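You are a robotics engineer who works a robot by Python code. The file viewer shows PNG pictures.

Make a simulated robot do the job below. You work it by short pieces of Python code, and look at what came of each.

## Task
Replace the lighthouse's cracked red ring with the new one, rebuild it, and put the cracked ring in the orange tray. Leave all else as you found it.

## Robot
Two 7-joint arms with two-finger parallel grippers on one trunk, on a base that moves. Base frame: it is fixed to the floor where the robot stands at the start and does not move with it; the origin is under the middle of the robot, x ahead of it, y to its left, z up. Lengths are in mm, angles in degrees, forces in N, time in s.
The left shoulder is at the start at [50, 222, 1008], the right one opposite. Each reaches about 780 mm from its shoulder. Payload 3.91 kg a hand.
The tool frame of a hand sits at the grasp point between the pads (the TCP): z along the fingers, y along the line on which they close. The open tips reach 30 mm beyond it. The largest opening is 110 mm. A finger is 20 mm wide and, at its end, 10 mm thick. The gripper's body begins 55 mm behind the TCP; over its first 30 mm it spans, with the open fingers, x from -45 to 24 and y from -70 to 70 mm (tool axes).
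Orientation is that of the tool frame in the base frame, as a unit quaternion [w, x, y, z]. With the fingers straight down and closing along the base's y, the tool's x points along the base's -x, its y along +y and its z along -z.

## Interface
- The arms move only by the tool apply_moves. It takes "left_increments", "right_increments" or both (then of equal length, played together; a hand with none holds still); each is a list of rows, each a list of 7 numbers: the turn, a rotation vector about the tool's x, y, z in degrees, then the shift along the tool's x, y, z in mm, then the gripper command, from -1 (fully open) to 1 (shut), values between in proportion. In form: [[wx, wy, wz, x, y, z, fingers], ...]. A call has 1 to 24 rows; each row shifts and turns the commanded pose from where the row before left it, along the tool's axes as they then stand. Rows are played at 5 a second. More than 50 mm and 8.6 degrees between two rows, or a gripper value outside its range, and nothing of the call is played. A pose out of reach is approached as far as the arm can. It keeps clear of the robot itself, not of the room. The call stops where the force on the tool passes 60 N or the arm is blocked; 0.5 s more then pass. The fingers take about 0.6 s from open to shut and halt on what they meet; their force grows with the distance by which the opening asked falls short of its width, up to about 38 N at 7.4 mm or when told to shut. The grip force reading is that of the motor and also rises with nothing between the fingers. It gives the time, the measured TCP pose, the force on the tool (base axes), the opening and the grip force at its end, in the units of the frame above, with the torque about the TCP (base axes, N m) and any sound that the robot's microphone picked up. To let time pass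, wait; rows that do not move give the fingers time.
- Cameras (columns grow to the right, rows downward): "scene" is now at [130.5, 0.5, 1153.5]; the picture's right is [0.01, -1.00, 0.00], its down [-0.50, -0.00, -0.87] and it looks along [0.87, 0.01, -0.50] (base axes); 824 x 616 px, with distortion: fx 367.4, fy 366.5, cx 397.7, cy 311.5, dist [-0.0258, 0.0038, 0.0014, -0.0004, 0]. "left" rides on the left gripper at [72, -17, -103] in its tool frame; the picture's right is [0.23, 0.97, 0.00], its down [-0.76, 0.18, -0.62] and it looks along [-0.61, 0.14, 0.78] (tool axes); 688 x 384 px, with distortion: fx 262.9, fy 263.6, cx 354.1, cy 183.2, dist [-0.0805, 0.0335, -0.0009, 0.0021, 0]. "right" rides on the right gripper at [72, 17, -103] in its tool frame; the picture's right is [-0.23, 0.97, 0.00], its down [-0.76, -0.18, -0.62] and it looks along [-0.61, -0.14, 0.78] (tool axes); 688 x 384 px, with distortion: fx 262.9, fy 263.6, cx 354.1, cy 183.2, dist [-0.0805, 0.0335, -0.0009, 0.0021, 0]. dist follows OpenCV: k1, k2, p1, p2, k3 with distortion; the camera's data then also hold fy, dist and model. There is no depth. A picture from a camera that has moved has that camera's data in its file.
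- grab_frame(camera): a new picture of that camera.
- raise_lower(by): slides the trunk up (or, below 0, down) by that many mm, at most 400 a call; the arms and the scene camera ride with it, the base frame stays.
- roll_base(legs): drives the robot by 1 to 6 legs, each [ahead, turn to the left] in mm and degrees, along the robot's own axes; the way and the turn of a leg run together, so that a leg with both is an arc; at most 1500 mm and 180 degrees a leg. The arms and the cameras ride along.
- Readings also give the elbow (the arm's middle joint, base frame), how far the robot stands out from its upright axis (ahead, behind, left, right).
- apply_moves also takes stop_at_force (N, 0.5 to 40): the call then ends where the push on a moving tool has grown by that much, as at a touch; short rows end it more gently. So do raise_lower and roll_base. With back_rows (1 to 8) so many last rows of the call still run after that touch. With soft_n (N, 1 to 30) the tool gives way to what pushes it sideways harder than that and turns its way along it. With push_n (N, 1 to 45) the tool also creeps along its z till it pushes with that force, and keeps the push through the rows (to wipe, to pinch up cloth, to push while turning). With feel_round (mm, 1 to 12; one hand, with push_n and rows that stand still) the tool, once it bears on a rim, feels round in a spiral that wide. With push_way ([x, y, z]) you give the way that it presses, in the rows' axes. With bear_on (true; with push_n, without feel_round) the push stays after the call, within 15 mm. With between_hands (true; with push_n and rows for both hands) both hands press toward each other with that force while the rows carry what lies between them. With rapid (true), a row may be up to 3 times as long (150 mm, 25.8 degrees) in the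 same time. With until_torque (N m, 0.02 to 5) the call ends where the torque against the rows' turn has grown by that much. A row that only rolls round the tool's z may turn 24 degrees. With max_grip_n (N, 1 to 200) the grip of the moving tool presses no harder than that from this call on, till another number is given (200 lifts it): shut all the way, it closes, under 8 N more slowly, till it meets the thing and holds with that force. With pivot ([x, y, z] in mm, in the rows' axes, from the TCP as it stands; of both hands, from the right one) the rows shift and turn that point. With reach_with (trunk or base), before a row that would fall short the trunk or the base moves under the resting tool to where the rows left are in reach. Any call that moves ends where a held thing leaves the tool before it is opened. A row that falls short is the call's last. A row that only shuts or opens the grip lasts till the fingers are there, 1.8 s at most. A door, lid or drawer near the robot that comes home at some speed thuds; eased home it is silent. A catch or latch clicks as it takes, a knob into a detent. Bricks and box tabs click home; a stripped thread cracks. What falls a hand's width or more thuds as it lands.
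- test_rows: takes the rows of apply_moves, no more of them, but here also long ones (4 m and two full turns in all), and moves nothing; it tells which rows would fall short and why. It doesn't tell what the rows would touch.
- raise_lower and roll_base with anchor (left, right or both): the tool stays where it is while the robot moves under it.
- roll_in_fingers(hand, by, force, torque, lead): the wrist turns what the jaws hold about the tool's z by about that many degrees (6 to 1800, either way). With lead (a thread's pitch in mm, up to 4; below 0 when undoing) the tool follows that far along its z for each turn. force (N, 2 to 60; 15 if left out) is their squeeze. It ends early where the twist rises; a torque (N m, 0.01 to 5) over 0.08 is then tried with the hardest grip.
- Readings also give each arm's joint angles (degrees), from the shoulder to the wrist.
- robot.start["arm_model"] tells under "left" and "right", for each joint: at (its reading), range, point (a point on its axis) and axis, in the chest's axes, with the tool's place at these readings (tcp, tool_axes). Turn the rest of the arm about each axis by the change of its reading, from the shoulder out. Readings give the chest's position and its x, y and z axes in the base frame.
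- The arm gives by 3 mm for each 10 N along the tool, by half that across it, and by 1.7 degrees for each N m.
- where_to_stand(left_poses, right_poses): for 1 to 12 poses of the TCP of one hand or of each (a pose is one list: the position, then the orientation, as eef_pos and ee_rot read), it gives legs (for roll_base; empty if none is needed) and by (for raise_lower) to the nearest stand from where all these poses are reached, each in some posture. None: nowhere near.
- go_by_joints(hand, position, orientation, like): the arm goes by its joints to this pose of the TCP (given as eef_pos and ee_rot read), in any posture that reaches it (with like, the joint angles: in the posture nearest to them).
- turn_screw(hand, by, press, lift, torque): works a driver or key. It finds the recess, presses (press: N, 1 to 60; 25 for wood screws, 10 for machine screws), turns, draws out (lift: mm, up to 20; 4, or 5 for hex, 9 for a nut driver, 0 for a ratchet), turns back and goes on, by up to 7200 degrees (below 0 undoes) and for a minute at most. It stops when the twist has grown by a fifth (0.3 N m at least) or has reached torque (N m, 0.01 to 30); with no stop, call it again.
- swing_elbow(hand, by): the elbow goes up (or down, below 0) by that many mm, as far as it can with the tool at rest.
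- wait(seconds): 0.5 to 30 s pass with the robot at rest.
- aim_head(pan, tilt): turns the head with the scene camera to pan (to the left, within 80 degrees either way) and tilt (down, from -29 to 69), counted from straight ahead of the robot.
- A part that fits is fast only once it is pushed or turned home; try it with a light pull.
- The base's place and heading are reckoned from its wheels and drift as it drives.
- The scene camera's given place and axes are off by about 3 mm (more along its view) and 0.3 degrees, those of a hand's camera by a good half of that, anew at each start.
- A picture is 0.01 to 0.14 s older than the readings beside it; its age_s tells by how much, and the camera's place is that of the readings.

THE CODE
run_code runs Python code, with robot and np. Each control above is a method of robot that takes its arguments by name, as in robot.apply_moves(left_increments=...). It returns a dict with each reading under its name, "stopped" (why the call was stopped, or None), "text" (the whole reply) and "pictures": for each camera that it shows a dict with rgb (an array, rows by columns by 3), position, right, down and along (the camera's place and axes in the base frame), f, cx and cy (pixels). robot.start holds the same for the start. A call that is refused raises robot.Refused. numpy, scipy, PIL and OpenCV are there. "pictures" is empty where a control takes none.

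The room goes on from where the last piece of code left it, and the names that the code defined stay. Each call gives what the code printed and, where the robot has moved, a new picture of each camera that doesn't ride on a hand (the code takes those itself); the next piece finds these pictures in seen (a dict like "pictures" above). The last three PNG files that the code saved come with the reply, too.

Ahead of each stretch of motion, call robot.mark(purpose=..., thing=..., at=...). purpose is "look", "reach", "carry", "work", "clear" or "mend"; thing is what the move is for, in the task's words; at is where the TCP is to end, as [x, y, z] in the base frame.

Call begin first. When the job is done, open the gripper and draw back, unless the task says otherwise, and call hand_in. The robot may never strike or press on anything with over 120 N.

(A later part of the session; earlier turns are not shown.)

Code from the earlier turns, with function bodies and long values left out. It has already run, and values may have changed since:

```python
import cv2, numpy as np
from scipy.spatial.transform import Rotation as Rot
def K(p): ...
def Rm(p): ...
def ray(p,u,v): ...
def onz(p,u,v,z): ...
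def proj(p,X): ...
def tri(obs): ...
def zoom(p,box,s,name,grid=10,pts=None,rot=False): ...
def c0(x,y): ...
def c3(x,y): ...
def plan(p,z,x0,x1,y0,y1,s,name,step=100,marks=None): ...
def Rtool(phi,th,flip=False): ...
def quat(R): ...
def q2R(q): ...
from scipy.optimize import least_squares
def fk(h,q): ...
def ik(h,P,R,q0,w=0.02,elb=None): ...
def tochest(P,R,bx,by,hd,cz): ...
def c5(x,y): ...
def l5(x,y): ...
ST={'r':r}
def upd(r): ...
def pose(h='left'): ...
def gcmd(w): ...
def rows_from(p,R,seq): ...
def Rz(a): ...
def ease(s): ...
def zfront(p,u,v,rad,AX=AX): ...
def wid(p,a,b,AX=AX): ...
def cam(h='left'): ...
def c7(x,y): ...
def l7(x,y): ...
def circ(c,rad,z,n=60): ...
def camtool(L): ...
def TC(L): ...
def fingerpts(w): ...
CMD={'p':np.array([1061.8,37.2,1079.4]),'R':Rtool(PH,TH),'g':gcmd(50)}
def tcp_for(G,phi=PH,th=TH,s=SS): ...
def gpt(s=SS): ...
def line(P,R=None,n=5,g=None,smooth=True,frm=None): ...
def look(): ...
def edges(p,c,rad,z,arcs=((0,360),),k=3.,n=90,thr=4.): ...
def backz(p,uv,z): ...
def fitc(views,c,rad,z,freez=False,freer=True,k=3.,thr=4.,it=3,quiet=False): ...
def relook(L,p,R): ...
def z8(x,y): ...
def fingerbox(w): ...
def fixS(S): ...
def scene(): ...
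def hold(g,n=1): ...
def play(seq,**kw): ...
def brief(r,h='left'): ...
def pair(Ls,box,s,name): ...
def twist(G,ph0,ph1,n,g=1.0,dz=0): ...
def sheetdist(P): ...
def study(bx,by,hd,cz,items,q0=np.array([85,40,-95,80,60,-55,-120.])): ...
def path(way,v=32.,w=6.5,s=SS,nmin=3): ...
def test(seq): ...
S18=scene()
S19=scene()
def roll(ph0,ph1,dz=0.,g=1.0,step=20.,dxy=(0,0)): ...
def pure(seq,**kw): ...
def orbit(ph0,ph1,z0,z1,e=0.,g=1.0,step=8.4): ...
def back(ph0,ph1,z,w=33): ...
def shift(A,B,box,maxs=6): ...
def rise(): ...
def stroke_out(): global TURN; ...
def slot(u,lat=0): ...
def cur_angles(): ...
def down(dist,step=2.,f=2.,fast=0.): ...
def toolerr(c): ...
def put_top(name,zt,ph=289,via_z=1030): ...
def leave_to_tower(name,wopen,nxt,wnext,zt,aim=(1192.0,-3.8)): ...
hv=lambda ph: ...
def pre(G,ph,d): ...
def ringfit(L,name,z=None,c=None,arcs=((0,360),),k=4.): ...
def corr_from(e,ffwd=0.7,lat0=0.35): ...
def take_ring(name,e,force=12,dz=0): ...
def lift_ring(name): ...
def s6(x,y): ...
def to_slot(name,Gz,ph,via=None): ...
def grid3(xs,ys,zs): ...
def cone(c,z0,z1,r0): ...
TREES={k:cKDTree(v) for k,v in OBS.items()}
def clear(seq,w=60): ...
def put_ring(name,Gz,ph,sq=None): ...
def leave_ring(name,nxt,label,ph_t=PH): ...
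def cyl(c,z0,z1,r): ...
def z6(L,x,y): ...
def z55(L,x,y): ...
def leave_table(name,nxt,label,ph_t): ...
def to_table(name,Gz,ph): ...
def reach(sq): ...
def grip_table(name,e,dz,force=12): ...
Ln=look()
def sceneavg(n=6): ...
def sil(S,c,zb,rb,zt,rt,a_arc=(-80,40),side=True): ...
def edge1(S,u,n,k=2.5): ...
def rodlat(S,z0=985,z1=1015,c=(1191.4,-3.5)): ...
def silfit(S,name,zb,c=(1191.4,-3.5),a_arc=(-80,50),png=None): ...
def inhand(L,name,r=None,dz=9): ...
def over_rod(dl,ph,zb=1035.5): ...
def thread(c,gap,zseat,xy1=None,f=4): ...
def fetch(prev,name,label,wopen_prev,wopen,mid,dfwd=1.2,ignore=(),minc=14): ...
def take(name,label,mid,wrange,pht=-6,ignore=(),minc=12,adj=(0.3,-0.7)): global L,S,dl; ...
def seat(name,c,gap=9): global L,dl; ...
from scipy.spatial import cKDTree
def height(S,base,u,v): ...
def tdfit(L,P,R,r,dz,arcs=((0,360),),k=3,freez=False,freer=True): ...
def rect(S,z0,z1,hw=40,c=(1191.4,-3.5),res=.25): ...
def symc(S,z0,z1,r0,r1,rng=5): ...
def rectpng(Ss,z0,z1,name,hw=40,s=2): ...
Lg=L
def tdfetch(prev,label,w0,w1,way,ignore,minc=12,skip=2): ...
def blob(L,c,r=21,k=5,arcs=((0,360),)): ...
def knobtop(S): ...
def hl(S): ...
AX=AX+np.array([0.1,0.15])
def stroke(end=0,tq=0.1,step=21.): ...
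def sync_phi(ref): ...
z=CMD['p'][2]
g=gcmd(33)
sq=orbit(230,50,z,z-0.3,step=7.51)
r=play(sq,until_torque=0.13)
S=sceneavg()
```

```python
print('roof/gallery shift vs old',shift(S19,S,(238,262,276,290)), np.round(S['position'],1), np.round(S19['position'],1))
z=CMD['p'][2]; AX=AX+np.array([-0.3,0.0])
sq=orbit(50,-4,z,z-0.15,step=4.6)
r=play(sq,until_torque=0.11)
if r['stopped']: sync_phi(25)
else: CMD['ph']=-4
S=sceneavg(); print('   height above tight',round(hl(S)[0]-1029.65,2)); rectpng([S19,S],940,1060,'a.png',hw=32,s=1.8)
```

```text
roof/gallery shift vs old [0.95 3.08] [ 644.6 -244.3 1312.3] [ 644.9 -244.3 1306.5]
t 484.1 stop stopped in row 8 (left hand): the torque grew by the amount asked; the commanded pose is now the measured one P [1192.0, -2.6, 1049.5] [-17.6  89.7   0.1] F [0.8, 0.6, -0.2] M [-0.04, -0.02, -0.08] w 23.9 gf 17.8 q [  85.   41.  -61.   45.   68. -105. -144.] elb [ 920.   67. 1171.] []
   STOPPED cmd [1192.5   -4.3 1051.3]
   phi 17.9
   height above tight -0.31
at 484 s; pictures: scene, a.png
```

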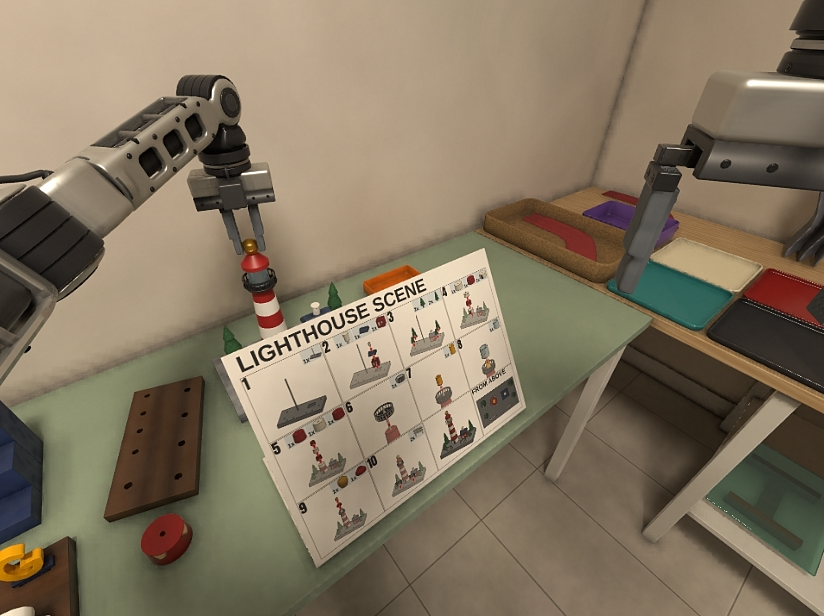

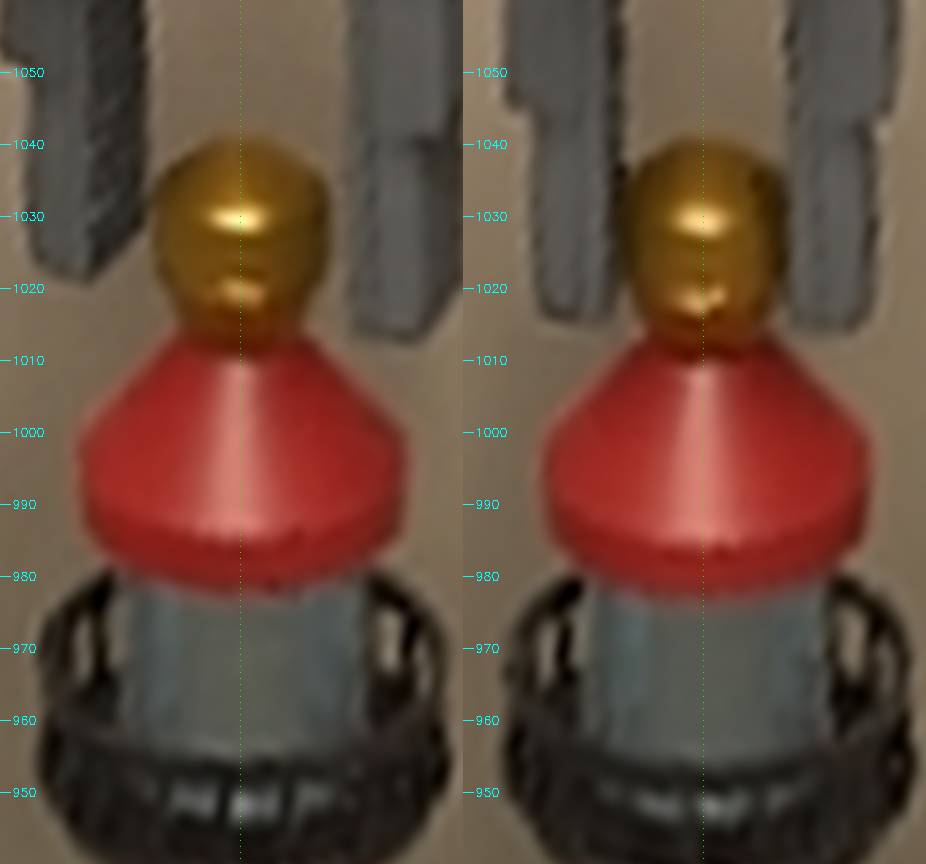

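```python
ph=CMD['ph']; P=CMD['p'].copy()
sq=[(P,Rtool(ph-0.8*i,90),1.0) for i in range(1,21)]
r=play(sq,until_torque=0.21); print(r['text'])
if r['stopped']: sync_phi(10)
else: CMD['ph']=ph-16
```

```text
t 490.8 stop None P [1191.8, -2.7, 1049.3] [-35.6  89.4   0.4] F [-0.2, 0.5, 2.4] M [0.02, -0.01, 0.15] w 24.3 gf 19.3 q [  85.   42.  -61.   45.   69. -105. -159.] elb [ 919.   68. 1169.] []
   cmd [1192.5   -4.3 1051.3] read-cmd [-0.7  1.6 -2. ]
t: 490.8
left_eef_pos: [1191.8, -2.7, 1049.3]
left_ee_rot: [0.003, 1.0, 0.022, 0.004]
left_force: [-0.2, 0.5, 2.4]
left_moment: [0.02, -0.01, 0.15]
left_grip_width: 24.3
left_gripper_force: 19.3
left_joint angles: [85.3, 41.5, -61.1, 45.0, 68.8, -104.8, -159.3]
left_elbow: [918.7, 68.1, 1169.4]
right_eef_pos: [844.9, -464.7, 1192.5]
right_ee_rot: [0.0, 0.161, 0.987, 0.001]
right_force: [1.0, -0.2, 0.5]
right_moment: [-0.03, 0.01, 0.02]
right_grip_width: 109.7
right_gripper_force: 0.0
right_joint angles: [106.1, 33.2, -70.6, 101.2, -69.7, 114.1, -105.3]
right_elbow: [685.2, -671.9, 1256.2]
left joints allow a turn about the tool's z of: [10.0, -340.0]
trunk travel left (down, up): [-422.0, 61.0]
robot x, y, heading: [517.3, -224.4, -18.4]
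stands out: [653.0, 293.0, 493.0, 437.0]
chest position: [520.0, -226.2, 1179.5]
chest axes: [[0.9477, -0.3191, 0.0002], [0.3191, 0.9477, 0.0001], [-0.0002, -0.0001, 1.0]]
head pan, tilt: [18.0, 38.1]
at 491 s; pictures: scene
```

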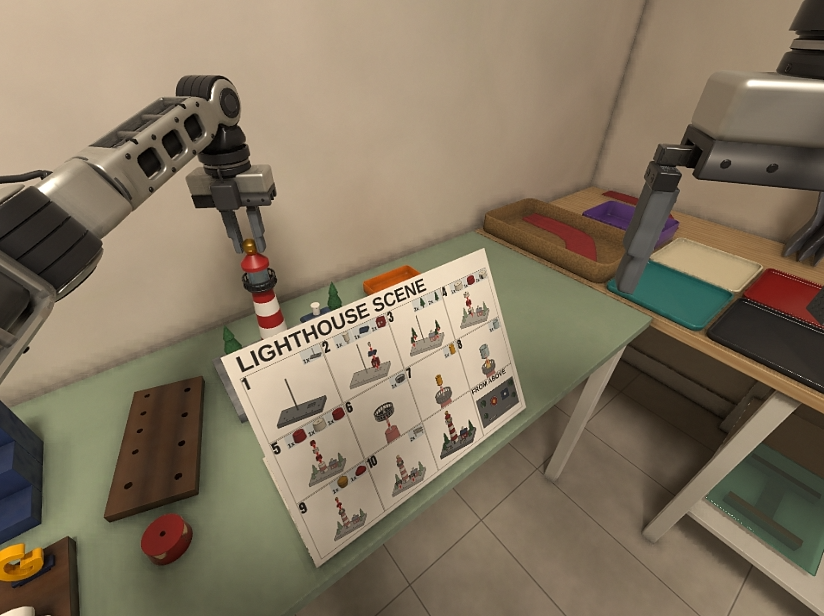

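```python
S=sceneavg()
nv=np.array([0.784,0.621]); tv=np.array([-0.621,0.784])
nt=lambda X:(round(float(np.array(X[:2])@nv)),round(float(np.array(X[:2])@tv)))
for nm,uv,z in (('green FR corner',(655,320),761),('green front edge',(300,605),761),('green back corner',(470,234),761),('wood front edge',(820,410),761),('wood leg foot',(654,541),0),('green leg foot',(554,478),0),('shelf',(692,515),150)):
    X=onz(S,*uv,z); print(nm,X.round(),nt(X))
zoom(Ln,(405,10,530,125),8,'a.png'); zoom(Lg,(330,170,460,240),7,'b.png'); zoom(S,(345,255,435,305),10,'c.png')
```

```text
green FR corner [1313. -871.  761.] (488, -1498)
green front edge [ 772. -127.  761.] (527, -579)
green back corner [1773. -499.  761.] (1080, -1492)
wood front edge [ 1047. -1037.   761.] (177, -1463)
wood leg foot [ 1099. -1086.     0.] (187, -1534)
green leg foot [1318. -829.    0.] (518, -1468)
shelf [ 1116. -1147.   150.] (162, -1592)
at 491 s; pictures: a.png, b.png, c.png
```

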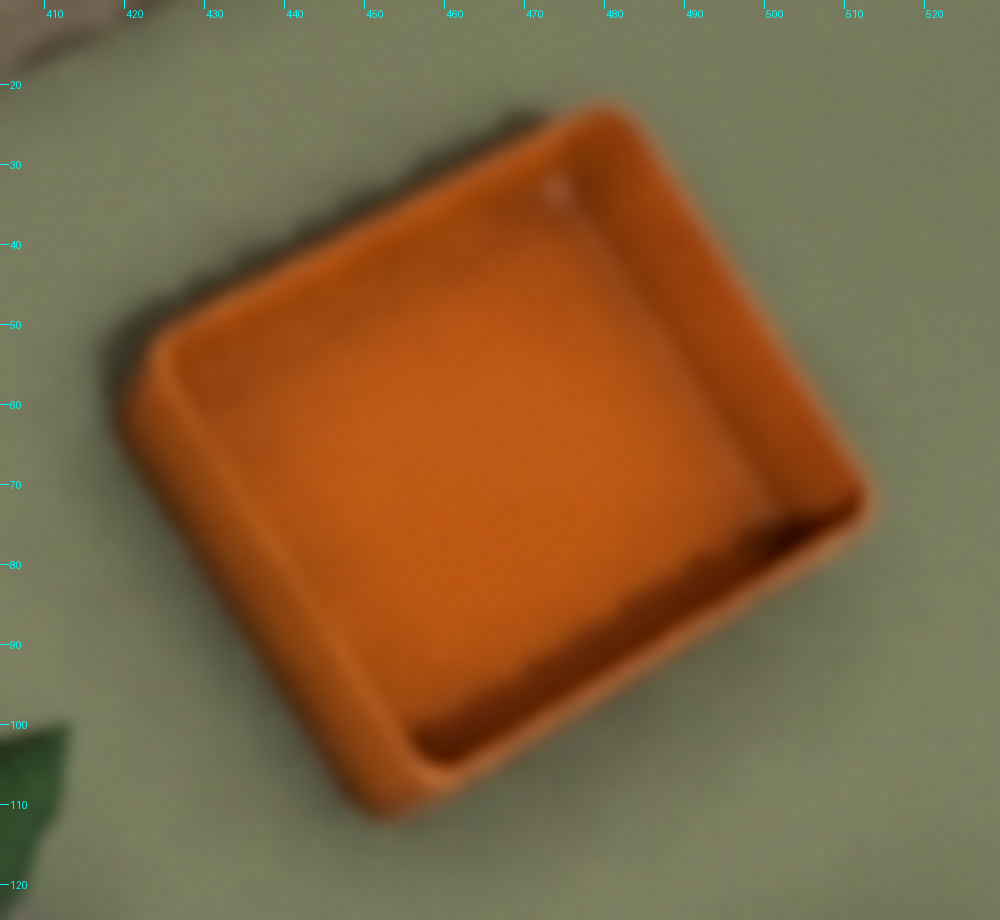

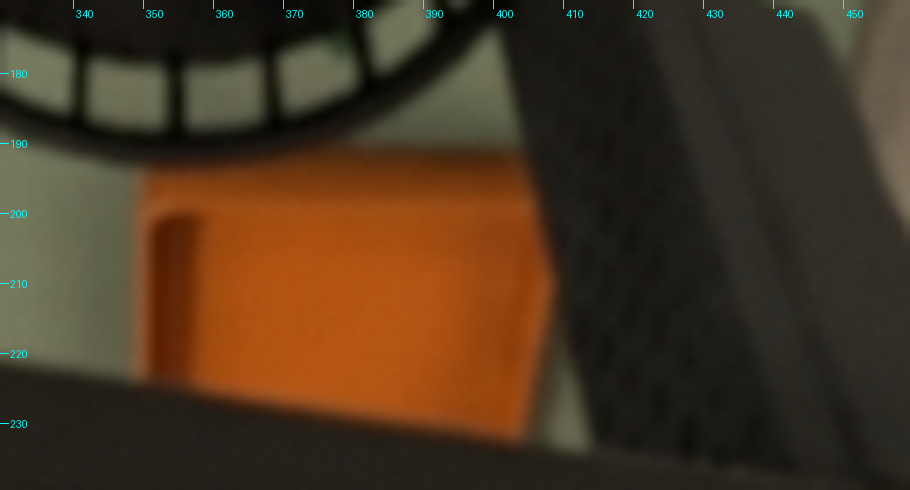

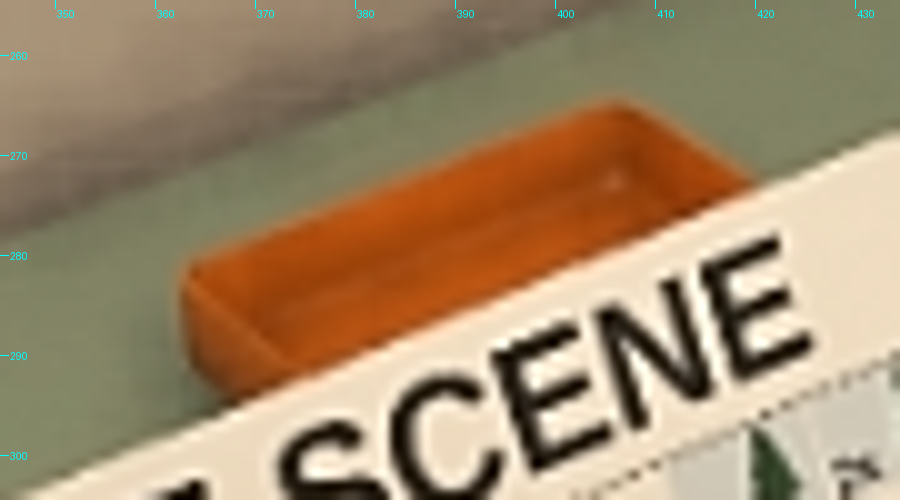

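```python
c1,e1=tri([(Ln,424,52),(S,363,281.3)]); c2,e2=tri([(Ln,480,22.5),(S,406.3,264.5)]); print(c1.round(),np.round(e1,1),c2.round(),np.round(e2,1))
for zr in (785,792):
    C=np.array([onz(Ln,u,v,zr) for u,v in ((423,51.5),(481,21.5),(514,73),(458.5,109))]); print(zr,C.round(),C.mean(0).round(),nt(C.mean(0)),np.linalg.norm(np.diff(np.r_[C,C[:1]],axis=0),axis=1).round(),np.degrees(np.arctan2(*(C[1]-C[0])[1::-1])).round())
print('bottom corners',onz(Ln,418.5,61,761).round(),onz(Ln,452,112.5,761).round())
def quat(R): q=Rot.from_matrix(R).as_quat(); return [float(q[3]),float(q[0]),float(q[1]),float(q[2])]
Cc=C.mean(0)
for ph,th in ((0,90),(10,70),(10,60),(10,45)):
    Pp,Rp=tcp_for([Cc[0],Cc[1],782],ph,th); Ph,_=tcp_for([Cc[0],Cc[1],850],ph,th)
    w=robot.where_to_stand(left_poses=[[*map(float,Pp),*quat(Rp)],[*map(float,Ph),*quat(Rp)]]); print(ph,th,w['text'])
```

```text
[1449. -161.  785.] [1.3 1.3] [1534. -277.  783.] [2. 2.]
785 [[1448. -158.  785.]
 [1533. -276.  785.]
 [1438. -345.  785.]
 [1349. -227.  785.]] [1442. -252.  785.] (974, -1093) [145. 118. 147. 121.] -54.0
792 [[1443. -155.  792.]
 [1526. -271.  792.]
 [1433. -339.  792.]
 [1346. -223.  792.]] [1437. -247.  792.] (973, -1086) [142. 116. 145. 119.] -54.0
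bottom corners [1444. -160.  761.] [1352. -228.  761.]
0 90 legs: [[0.0, -29.7], [604.7, 0.0], [0.0, 29.7]]
by: -100.0
10 70 legs: [[0.0, -31.0], [437.3, 0.0], [0.0, 31.0]]
by: -100.0
10 60 legs: [[0.0, -26.6], [335.4, 0.0], [0.0, 26.6]]
by: -100.0
10 45 legs: [[0.0, -26.6], [335.4, 0.0], [0.0, 26.6]]
by: -100.0
at 491 s; pictures: scene
```

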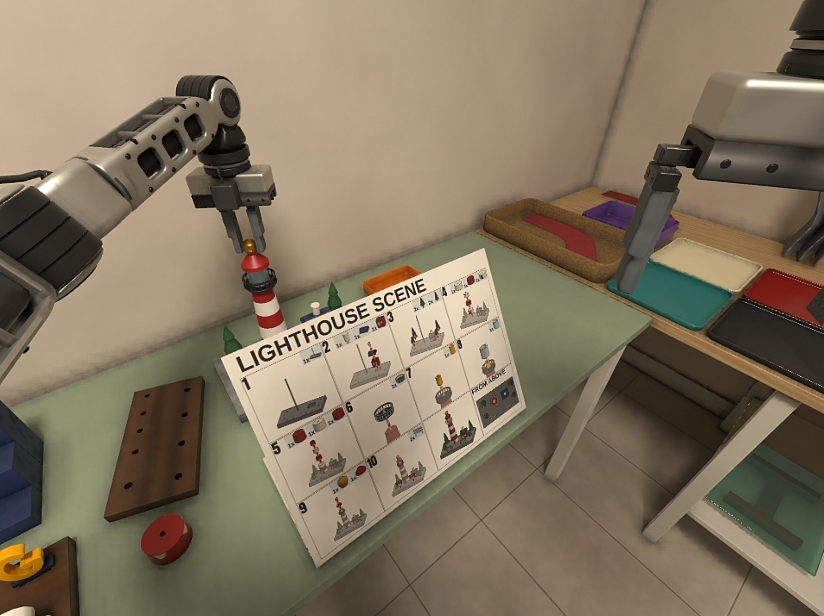

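```python
am=robot.start['arm_model']['left']
print({k:(v if k!='joints' else None) for k,v in am.items()} if isinstance(am,dict) else am)
if isinstance(am,dict) and 'joints' in am:
    for j in am['joints']: print(j)
print(onz(S,805,255,761).round(),nt(onz(S,805,255,761)))
# where the cracked ring lies, from the scene picture
xc,Ec=fitc([(S,((0,360),))],(845,68),25.8,789,k=4,freer=False)
zoom(S,(125,495,215,585),9,'a.png',pts=Ec[0])
```

```text
{'at': [116.72, 46.03, -81.36, 108.08, 117.71, -109.59, 68.4], 'range': [[-66.0, 170.0], [-23.0, 147.0], [-147.0, 147.0], [2.0, 144.0], [-164.0, 164.0], [-115.0, 115.0], [-172.0, 172.0]], 'point': [[50.0, 157.8, 0.0], [50.0, 222.2, 0.0], [105.4, 286.5, 27.9], [245.9, 422.7, 102.0], [293.3, 351.4, 141.6], [361.3, 179.9, 207.2], [361.3, 179.9, 152.2]], 'axis': [[0.0, -1.0, 0.0], [-0.4496, 0.0, 0.8932], [-0.6201, -0.7197, -0.3122], [0.5411, -0.1043, -0.8345], [-0.3476, 0.8758, -0.3348], [-0.9295, -0.3687, 0.0005], [0.0006, -0.0002, 1.0]], 'slides': [False, False, False, False, False, False, False], 'tcp': [361.2, 179.9, 17.2], 'tool_axes': [[-1.0, -0.0007, 0.0006], [-0.0007, 1.0, 0.0002], [-0.0006, 0.0002, -1.0]]}
[ 1632. -1545.   761.] (320, -2225)
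fit x,y,r,z [843.24  64.76  25.8  789.  ] n 88 med 0.26
at 491 s; pictures: a.png
```

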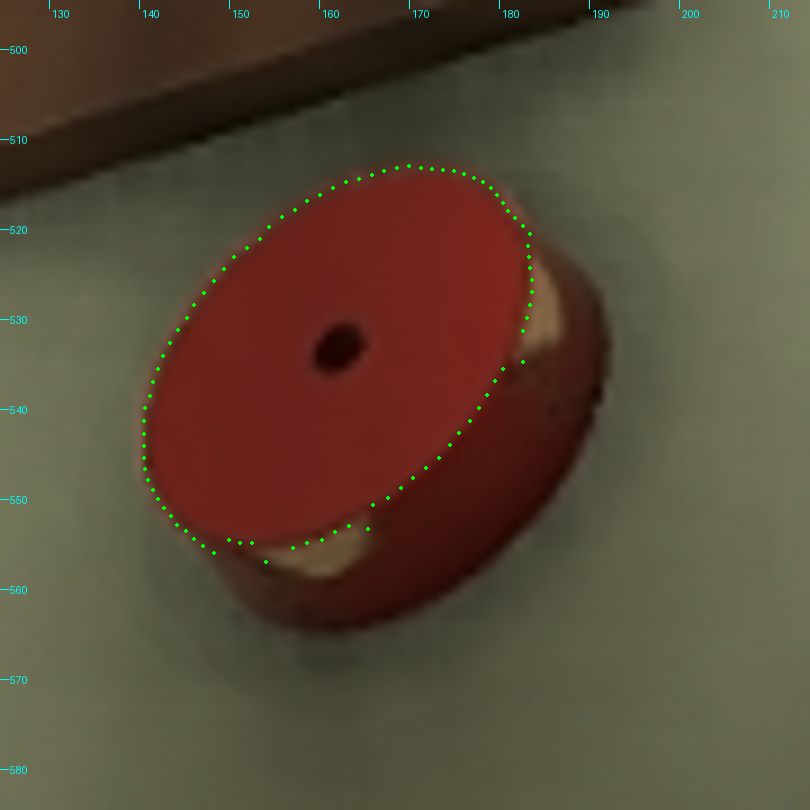

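```python
TREES['kn']=cKDTree(cyl((1191.3,-3.5),1015,1041,12))
P=CMD['p'].copy(); ph0=cur_angles()[0]; Pc=np.array([844.5,67.,798.])
L=tdfetch('gold knob, screwed tight','cracked red ring',36,70,[(P+[0,0,30],ph0+1,36),(P+[-55,22,42],ph0+8,45),((985,85,1005),22,70),((868,78,895),32,72),(Pc+[0,0,38],35,72)],ignore=('gal','gl','rf','kn','cracked','rod','tower'),minc=18)
if L is not None:
    x,E=fitc([(L,((0,360),))],Pc[:2],25.8,790,k=5,freez=True,freer=False)
    zoom(L,(220,10,490,230),3.5,'b.png',pts=E[0])
    S=sceneavg(); Sdone=S; rectpng([S18,S],880,1060,'a.png',hw=45,s=1.3)
```

```text
clear {'sheet': 62, 'smalltree': 158, 'bigtree': 153, 'letters': 59, 'rod': 35, 'house': 182, 'cracked': 19, 'stand': 153, 'tower': 77, 'gal': 57, 'gl': 40, 'rf': 29, 'kn': 23}
   every row is in reach
20 rows
t 491.5 stop None P [1193.1, -3.5, 1048.4] [-35.7  89.4   0.4] F [-0.1, -0.5, 0.3] M [0.0, 0.0, 0.0] w 36.3 gf 0.0 q [  85.   42.  -61.   45.   69. -105. -159.] elb [ 920.   68. 1170.] []
   cmd [1192.5   -4.3 1051.3] read-cmd [ 0.6  0.8 -2.9]
t 496.0 stop None P [844.6, 66.7, 832.2] [-72.4  89.8   0.2] F [-0.1, 0.5, -0.3] M [0.01, -0.02, -0.02] w 71.5 gf 0.0 q [  58.  100. -100.  132.   64.  -57.  -86.] elb [ 707.  261. 1190.] []
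   cmd [844.5  67.  836. ] read-cmd [ 0.1 -0.3 -3.8]
   cam-cmd [ 1.2  0.6 -4.4] [-0.14 -0.17  0.21]
fit x,y,r,z [845.31  68.84  25.8  792.36] n 78 med 0.11
at 496 s; pictures: scene, b.png, a.png
```

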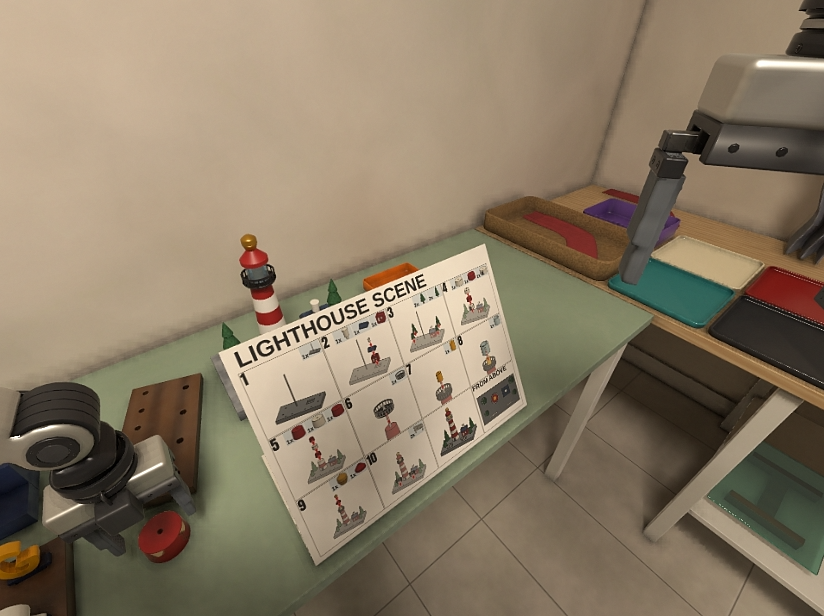

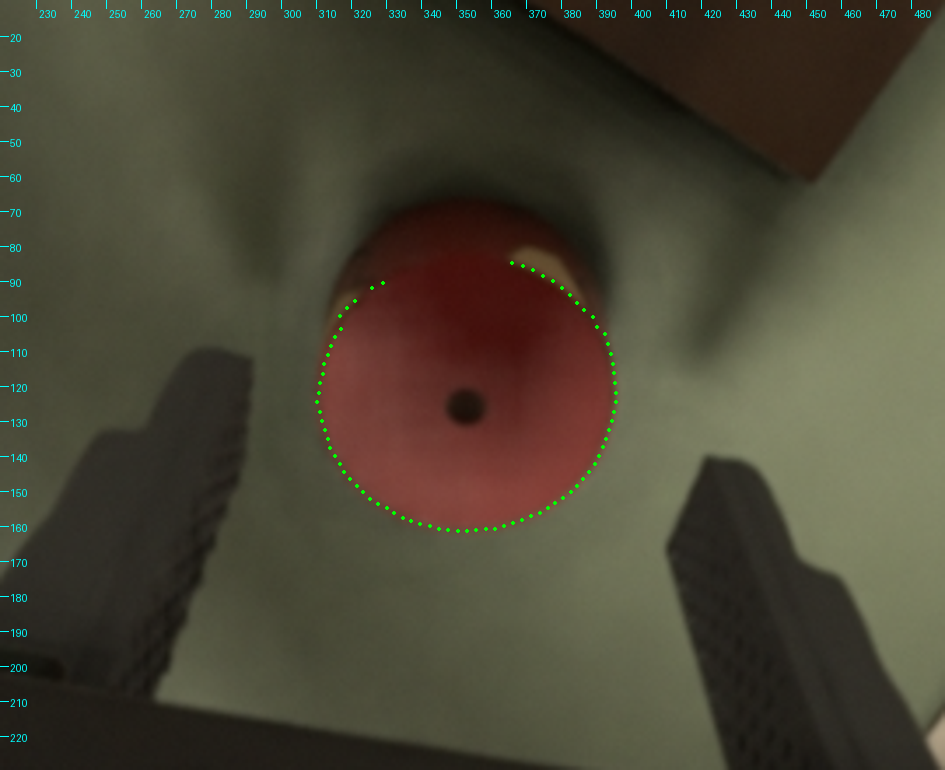

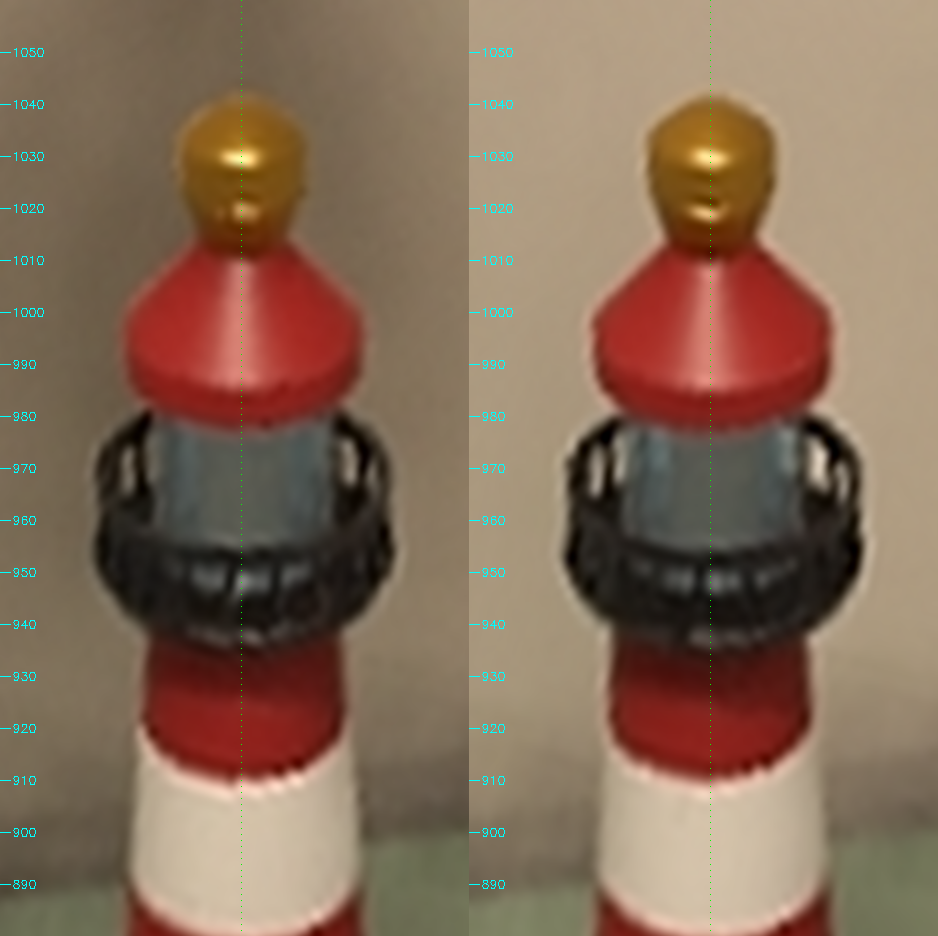

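```python
P=np.r_[x[:2]-0.35*CMD['R'][:2,1],802.5]
r=play(line(P,n=3)+[(P,CMD['R'],1.0)],max_grip_n=15)
L=look(); dt,E1=tdfit(L,CMD['p'],CMD['R'],25.8,-10,k=5,freez=True,freer=False); DTc=dt
TREES.pop('cracked',None)
hd=np.radians(-18.4); hv_=np.array([np.cos(hd),np.sin(hd)]); lv_=np.array([-np.sin(hd),np.cos(hd)]); B0=np.array([517.3,-224.4])
Pt=np.r_[B0+190*hv_+530*lv_,1110.]; P=CMD['p'].copy(); print(Pt.round())
way=[(P+[2,3,45],37,90,None),((858,130,960),65,90,None),(Pt,105,90,None)]
sq=path(way,v=32,s=0); res=clear(sq,56); ok=reach(sq); print(len(sq))
if ok and min(res.values())>=15 and 52<r['left_grip_width']<57:
    robot.mark(purpose='carry',thing='cracked red ring to the orange tray',at=[1442,-252,801])
    r=play(sq); CMD['ph']=105; print(r['text'])
    L=look(); zoom(L,(0,0,688,384),2,'b.png',grid=0)
```

```text
t 498.2 stop None P [844.7, 69.2, 799.1] [-72.4  89.8   0.2] F [-0.4, 0.7, 0.7] M [0.0, -0.03, 0.01] w 52.8 gf 13.9 q [  55.   96. -103.  128.   59.  -52.  -84.] elb [ 724.  256. 1173.] []
   cmd [845.1  69.1 802.5] read-cmd [-0.4  0.1 -3.4]
   cam-cmd [-0.   1.4 -2.9] [-0.22  0.    0.24]
fit x,y,r,z [845.74  69.03  25.8  792.38] n 77 med 0.1
    tool x,y,z [ 0.46  0.44 10.12]
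[ 865.  219. 1110.]
   clear {'sheet': 85, 'smalltree': 192, 'bigtree': 251, 'letters': 46, 'rod': 279, 'house': 313, 'stand': 146, 'tower': 259, 'gal': 251, 'gl': 262, 'rf': 256, 'kn': 267}
   every row is in reach
15
t 501.7 stop None P [862.4, 219.3, 1105.6] [-23.3  89.5   0.4] F [0.7, 0.0, -1.0] M [-0.02, 0.0, -0.02] w 52.8 gf 14.0 q [  69.  126.  -56.  113.  108. -100.  -64.] elb [ 578.  250. 1246.] []
   cmd [ 864.9  218.5 1110. ] read-cmd [-2.5  0.8 -4.4]
t: 501.7
left_eef_pos: [862.4, 219.3, 1105.6]
left_ee_rot: [0.004, 0.606, 0.795, 0.001]
left_force: [0.7, 0.0, -1.0]
left_moment: [-0.02, 0.0, -0.02]
left_grip_width: 52.8
left_gripper_force: 14.0
left_joint angles: [68.7, 126.1, -56.2, 112.7, 108.0, -99.5, -64.3]
left_elbow: [578.1, 250.1, 1245.6]
right_eef_pos: [845.0, -464.7, 1192.7]
right_ee_rot: [0.0, 0.161, 0.987, 0.001]
right_force: [0.5, 0.2, 0.2]
right_moment: [-0.04, -0.04, 0.0]
right_grip_width: 109.7
right_gripper_force: 0.0
right_joint angles: [107.1, 32.9, -70.5, 100.1, -69.0, 114.8, -105.6]
right_elbow: [683.8, -666.8, 1256.6]
left joints allow a turn about the tool's z of: [110.0, -250.0]
trunk travel left (down, up): [-414.0, 69.0]
robot x, y, heading: [517.3, -224.5, -18.4]
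stands out: [429.0, 293.0, 607.0, 436.0]
chest position: [519.6, -226.0, 1172.2]
chest axes: [[0.9477, -0.3191, 0.0001], [0.3191, 0.9477, 0.0], [-0.0001, 0.0, 1.0]]
head pan, tilt: [18.0, 38.1]
   cam-cmd [-4.4  0.5 -2.6] [-0.37 -0.31  0.27]
at 502 s; pictures: scene, b.png
```

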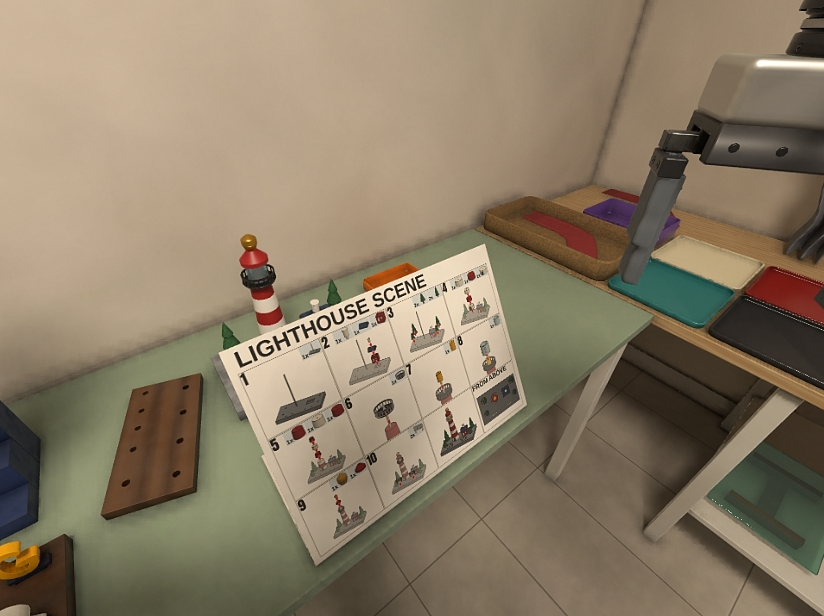

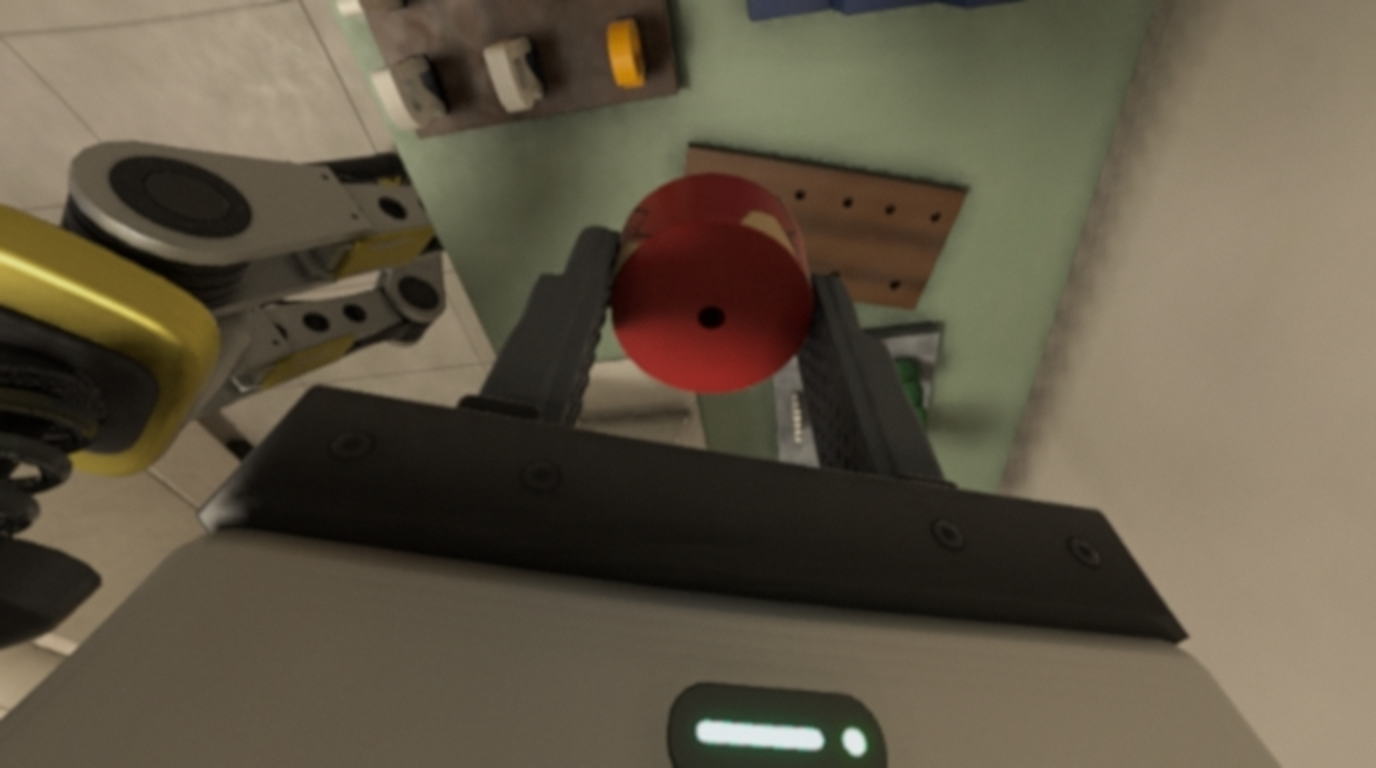

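```python
def basepose(r):
    l=[s for s in r['text'].split('\n') if s.startswith('robot x')][0]; return np.array(eval(l.split(':')[1]))
b0=basepose(ST['r'])
r=upd(robot.roll_base(legs=[[0,-33.2],[565,0]])); print(r['text'])
b1=basepose(r); a=np.radians(b1[2]-b0[2]); Rz=Rot.from_rotvec([0,0,a]).as_matrix()
CMD['p']=Rz@(CMD['p']-np.r_[b0[:2],0])+np.r_[b1[:2],0]; CMD['R']=Rz@CMD['R']; CMD['ph']=105+b1[2]-b0[2]
print(CMD['p'].round(1),cur_angles(),nt(b1))
L=look(); zoom(L,(0,0,688,384),2,'b.png',grid=0,pts=proj(L,C*[1,1,0]+[0,0,785]) if False else None)
```

```text
t: 506.5
left_eef_pos: [1383.8, -477.3, 1107.2]
left_ee_rot: [0.004, 0.81, 0.586, -0.001]
left_force: [0.1, 0.4, -1.0]
left_moment: [0.01, 0.01, -0.02]
left_grip_width: 52.8
left_gripper_force: 14.1
left_joint angles: [68.7, 126.0, -56.2, 112.6, 108.0, -99.4, -64.3]
left_elbow: [1166.8, -295.7, 1243.2]
right_eef_pos: [990.2, -1039.0, 1192.0]
right_ee_rot: [-0.001, 0.439, 0.899, 0.001]
right_force: [-0.5, -0.2, -0.3]
right_moment: [0.01, -0.01, 0.0]
right_grip_width: 109.7
right_gripper_force: 0.1
right_joint angles: [107.1, 32.9, -70.5, 100.1, -69.0, 114.8, -105.6]
right_elbow: [745.5, -1117.0, 1253.8]
trunk travel left (down, up): [-414.0, 68.0]
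robot x, y, heading: [850.8, -659.5, -52.1]
stands out: [429.0, 293.0, 607.0, 436.0]
chest position: [852.8, -660.5, 1172.2]
chest axes: [[0.6137, -0.7896, 0.0005], [0.7896, 0.6137, 0.0], [-0.0003, 0.0004, 1.0]]
head pan, tilt: [18.0, 38.1]
[1385.8 -483.8 1110. ] (np.float64(71.30000000000001), np.float64(90.0)) (257, -1045)
   cam-cmd [-0.9  6.5 -3.3] [-0.28 -0.11  0.43]
at 507 s; pictures: scene, b.png
```

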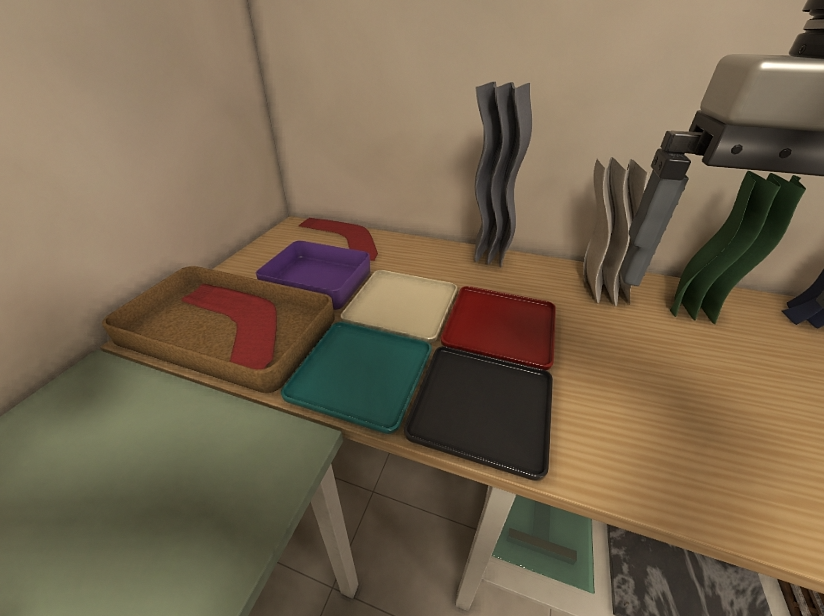

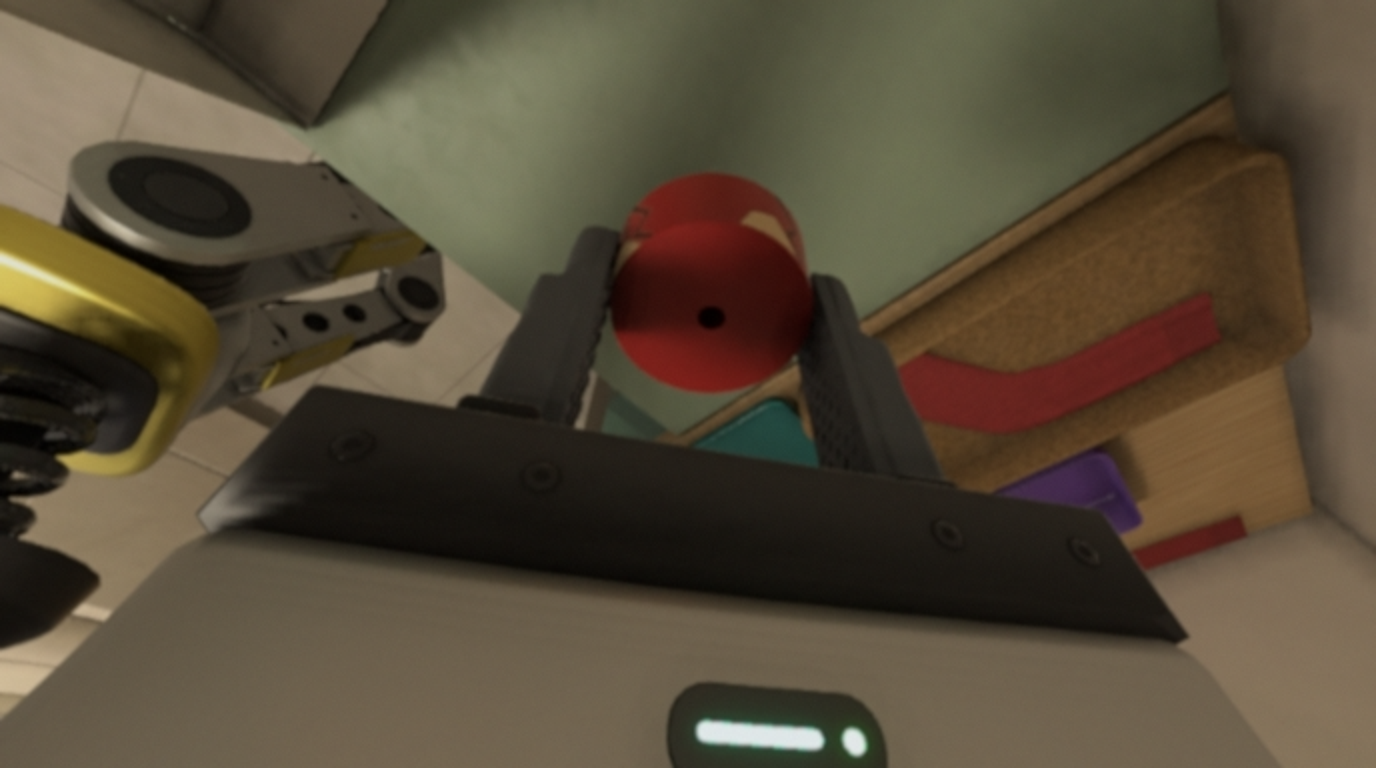

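```python
CMD['p']=CMD['p']+[1.3,4,0]
def chest(r):
    T=r['text'].split('\n'); p=np.array(eval([s for s in T if s.startswith('chest position')][0].split(':')[1])); A=np.array(eval([s for s in T if s.startswith('chest axes')][0].split(':')[1])); return p,A.T
def FK(q,cp,cA):
    pts=np.array(am['point']+[am['tcp']],float); ax=np.array(am['axis'],float); R=np.array(am['tool_axes'],float).T
    for i in range(7):
        Q=Rot.from_rotvec(ax[i]/np.linalg.norm(ax[i])*np.radians(q[i]-am['at'][i])).as_matrix()
        pts[i+1:]=(pts[i+1:]-pts[i])@Q.T+pts[i]; ax[i+1:]=ax[i+1:]@Q.T; R=Q@R
    return cp+pts@cA.T,cA@R
r=ST['r']; cp,cA=chest(r); q0=np.array(r['left_joint angles']); pts,R=FK(q0,cp,cA); print(pts[[1,3,5,7]].round(),np.degrees(Rot.from_matrix(R@CMD['R'].T).magnitude()))
TL=np.array([941,-51,1025.]);TR=np.array([1185,-385,1027.]); edge=TL+np.linspace(0,1,60)[:,None]*(TR-TL)
def armclear(pts):
    W=np.r_[np.linspace(pts[1],pts[3],20),np.linspace(pts[3],pts[5],20)]; return np.linalg.norm(W[:,None]-edge[None],axis=2).min()
lo,hi=np.array(am['range']).T
def IK(P,Rt,ez,qs):
    def f(q):
        p,R=FK(q,cp,cA); return np.r_[p[7]-P,300*Rot.from_matrix(R@Rt.T).as_rotvec(),0.3*(p[3,2]-ez)]
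    s=least_squares(f,np.clip(qs,lo+1,hi-1),bounds=(lo,hi)); return s.x,np.linalg.norm(s.fun[:6])
for Pz in (1110,950,801):
    qs=q0.copy()
    for dz in (0,40,80,120):
        ez=(1172+Pz+190)/2+dz; q,e=IK(np.array([1442,-252,Pz]),Rtool(75,90),ez,qs); qs=q; p,_=FK(q,cp,cA)
        print(Pz,dz,q.round(),round(e,1),'elbow',p[3].round(),'axis to sheet edge',round(armclear(p)))
```

```text
[[1059. -564. 1172.]
 [1167. -294. 1241.]
 [1384. -477. 1297.]
 [1384. -478. 1107.]] 0.642823554669627
1110 0 [  70.  127.  -65.   67.   98. -102. -109.] 0.0 elbow [1163. -292. 1236.] axis to sheet edge 193
1110 40 [  57.  130.  -69.   67.  111.  -93. -111.] 0.0 elbow [1159. -302. 1276.] axis to sheet edge 217
1110 80 [  43.  133.  -74.   67.  126.  -84. -116.] 0.0 elbow [1163. -324. 1316.] axis to sheet edge 235
1110 120 [  25.  136.  -81.   67.  147.  -75. -126.] 0.0 elbow [1181. -363. 1356.] axis to sheet edge 249
950 0 [  95.  127.  -96.   73.   88.  -87. -107.] 0.0 elbow [1155. -282. 1156.] axis to sheet edge 132
950 40 [  81.  126.  -97.   73.  100.  -78. -108.] 0.0 elbow [1161. -284. 1196.] axis to sheet edge 165
950 80 [  65.  125.  -97.   73.  113.  -69. -110.] 0.0 elbow [1173. -296. 1236.] axis to sheet edge 192
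950 120 [  45.  124.  -96.   73.  131.  -59. -117.] 0.0 elbow [1197. -320. 1276.] axis to sheet edge 213
801 0 [ 120.  126. -126.   61.   80.  -72. -112.] 0.0 elbow [1173. -303. 1082.] axis to sheet edge 65
801 40 [ 106.  120. -131.   61.   96.  -63. -111.] 0.0 elbow [1189. -300. 1122.] axis to sheet edge 103
801 80 [  88.  113. -134.   61.  117.  -52. -115.] 0.0 elbow [1217. -311. 1161.] axis to sheet edge 137
801 120 [  36.  101. -116.   61.  164.  -40. -135.] 0.2 elbow [1273. -358. 1200.] axis to sheet edge 170
at 507 s; pictures: none, as the robot has not moved
```

```python
robot.mark(purpose='look',thing='orange tray',at=[float(a) for a in CMD['p']])
r=upd(robot.aim_head(pan=80,tilt=40))
S=sceneavg(); C=np.array([[1448,-158,785],[1533,-276,785],[1438,-345,785],[1349,-227,785.]])
zoom(S,(0,100,620,500),2,'a.png',grid=0,pts=proj(S,np.r_[C,[TR],[[1191.3,-3.5,1041]]]))
```

```text
at 508 s; pictures: scene, a.png
```

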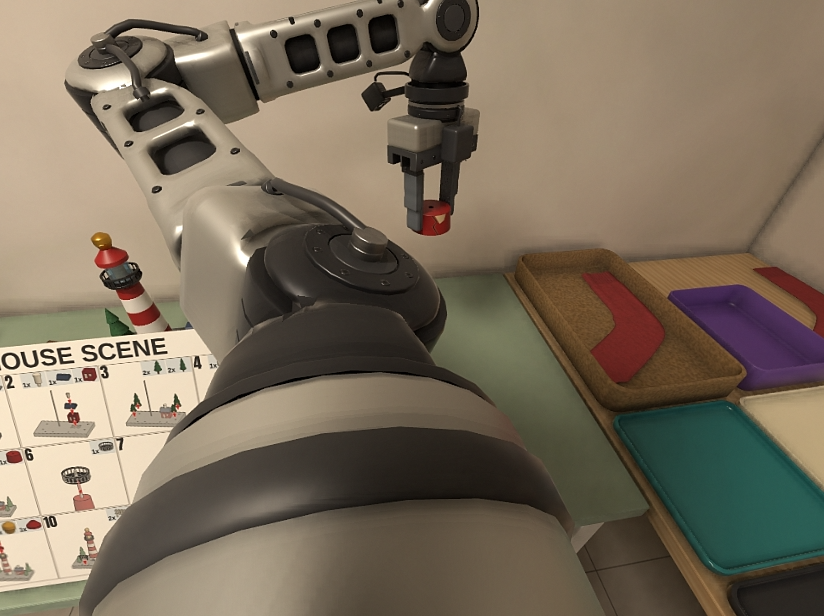

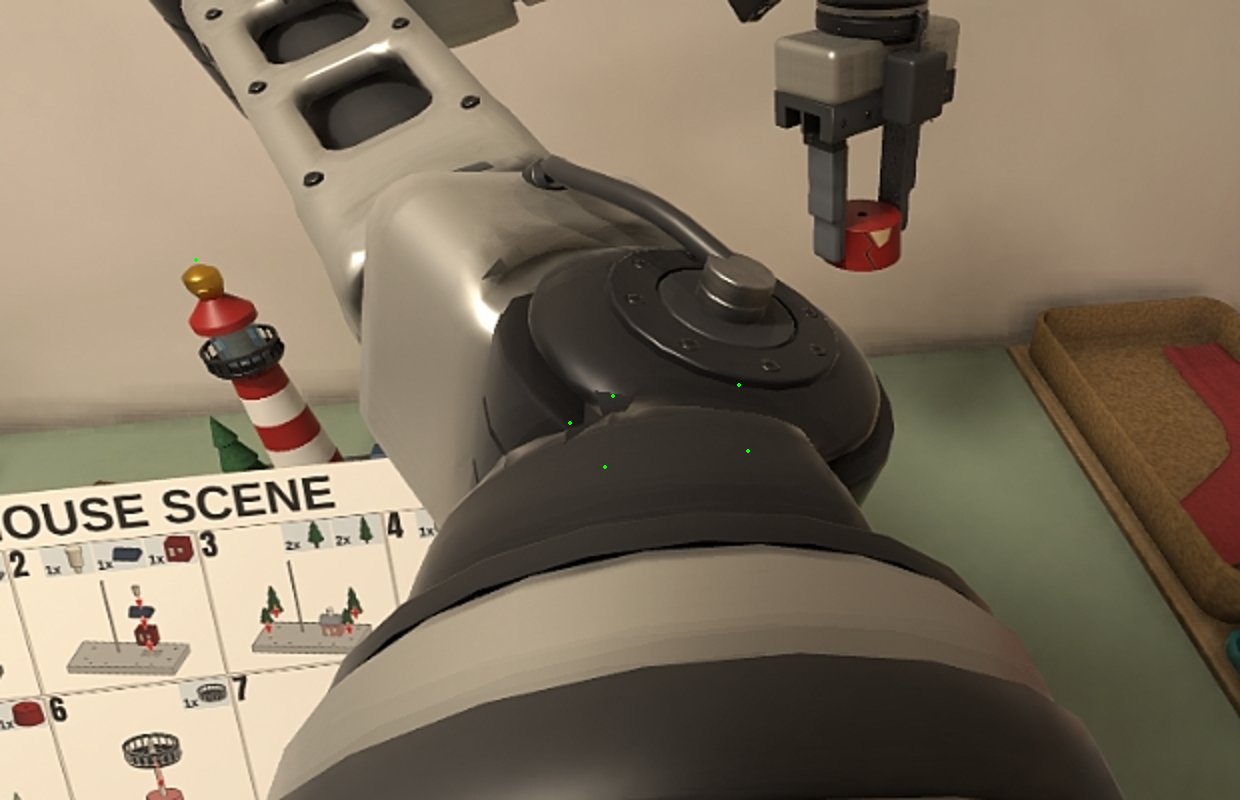

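```python
robot.mark(purpose='carry',thing='cracked red ring to the orange tray',at=[1442,-252,801])
sq=path([((1425,-320,1075),74,90,None),((1442,-254,985),75,90,None)],v=32,s=0); ok=reach(sq); print(len(sq))
if ok:
    r=play(sq); CMD['ph']=75; cp,cA=chest(r); p,_=FK(np.array(r['left_joint angles']),cp,cA); print('arm axis to sheet edge',round(armclear(p)))
    L=look(); zoom(L,(170,0,540,260),3,'b.png',pts=proj(L,C))
```

```text
every row is in reach
12
t 511.1 stop None P [1439.2, -252.1, 978.2] [-66.3  89.5   0.3] F [-0.2, -0.2, 0.3] M [0.0, 0.01, -0.01] w 52.8 gf 13.6 q [  80.  128.  -91.   74.   99.  -83. -107.] elb [1153. -282. 1203.] []
   cmd [1442. -254.  985.] read-cmd [-2.8  1.9 -6.8]
arm axis to sheet edge 168
   cam-cmd [-4.   3.8 -5.7] [-0.44 -0.    0.42]
at 511 s; pictures: scene, b.png
```

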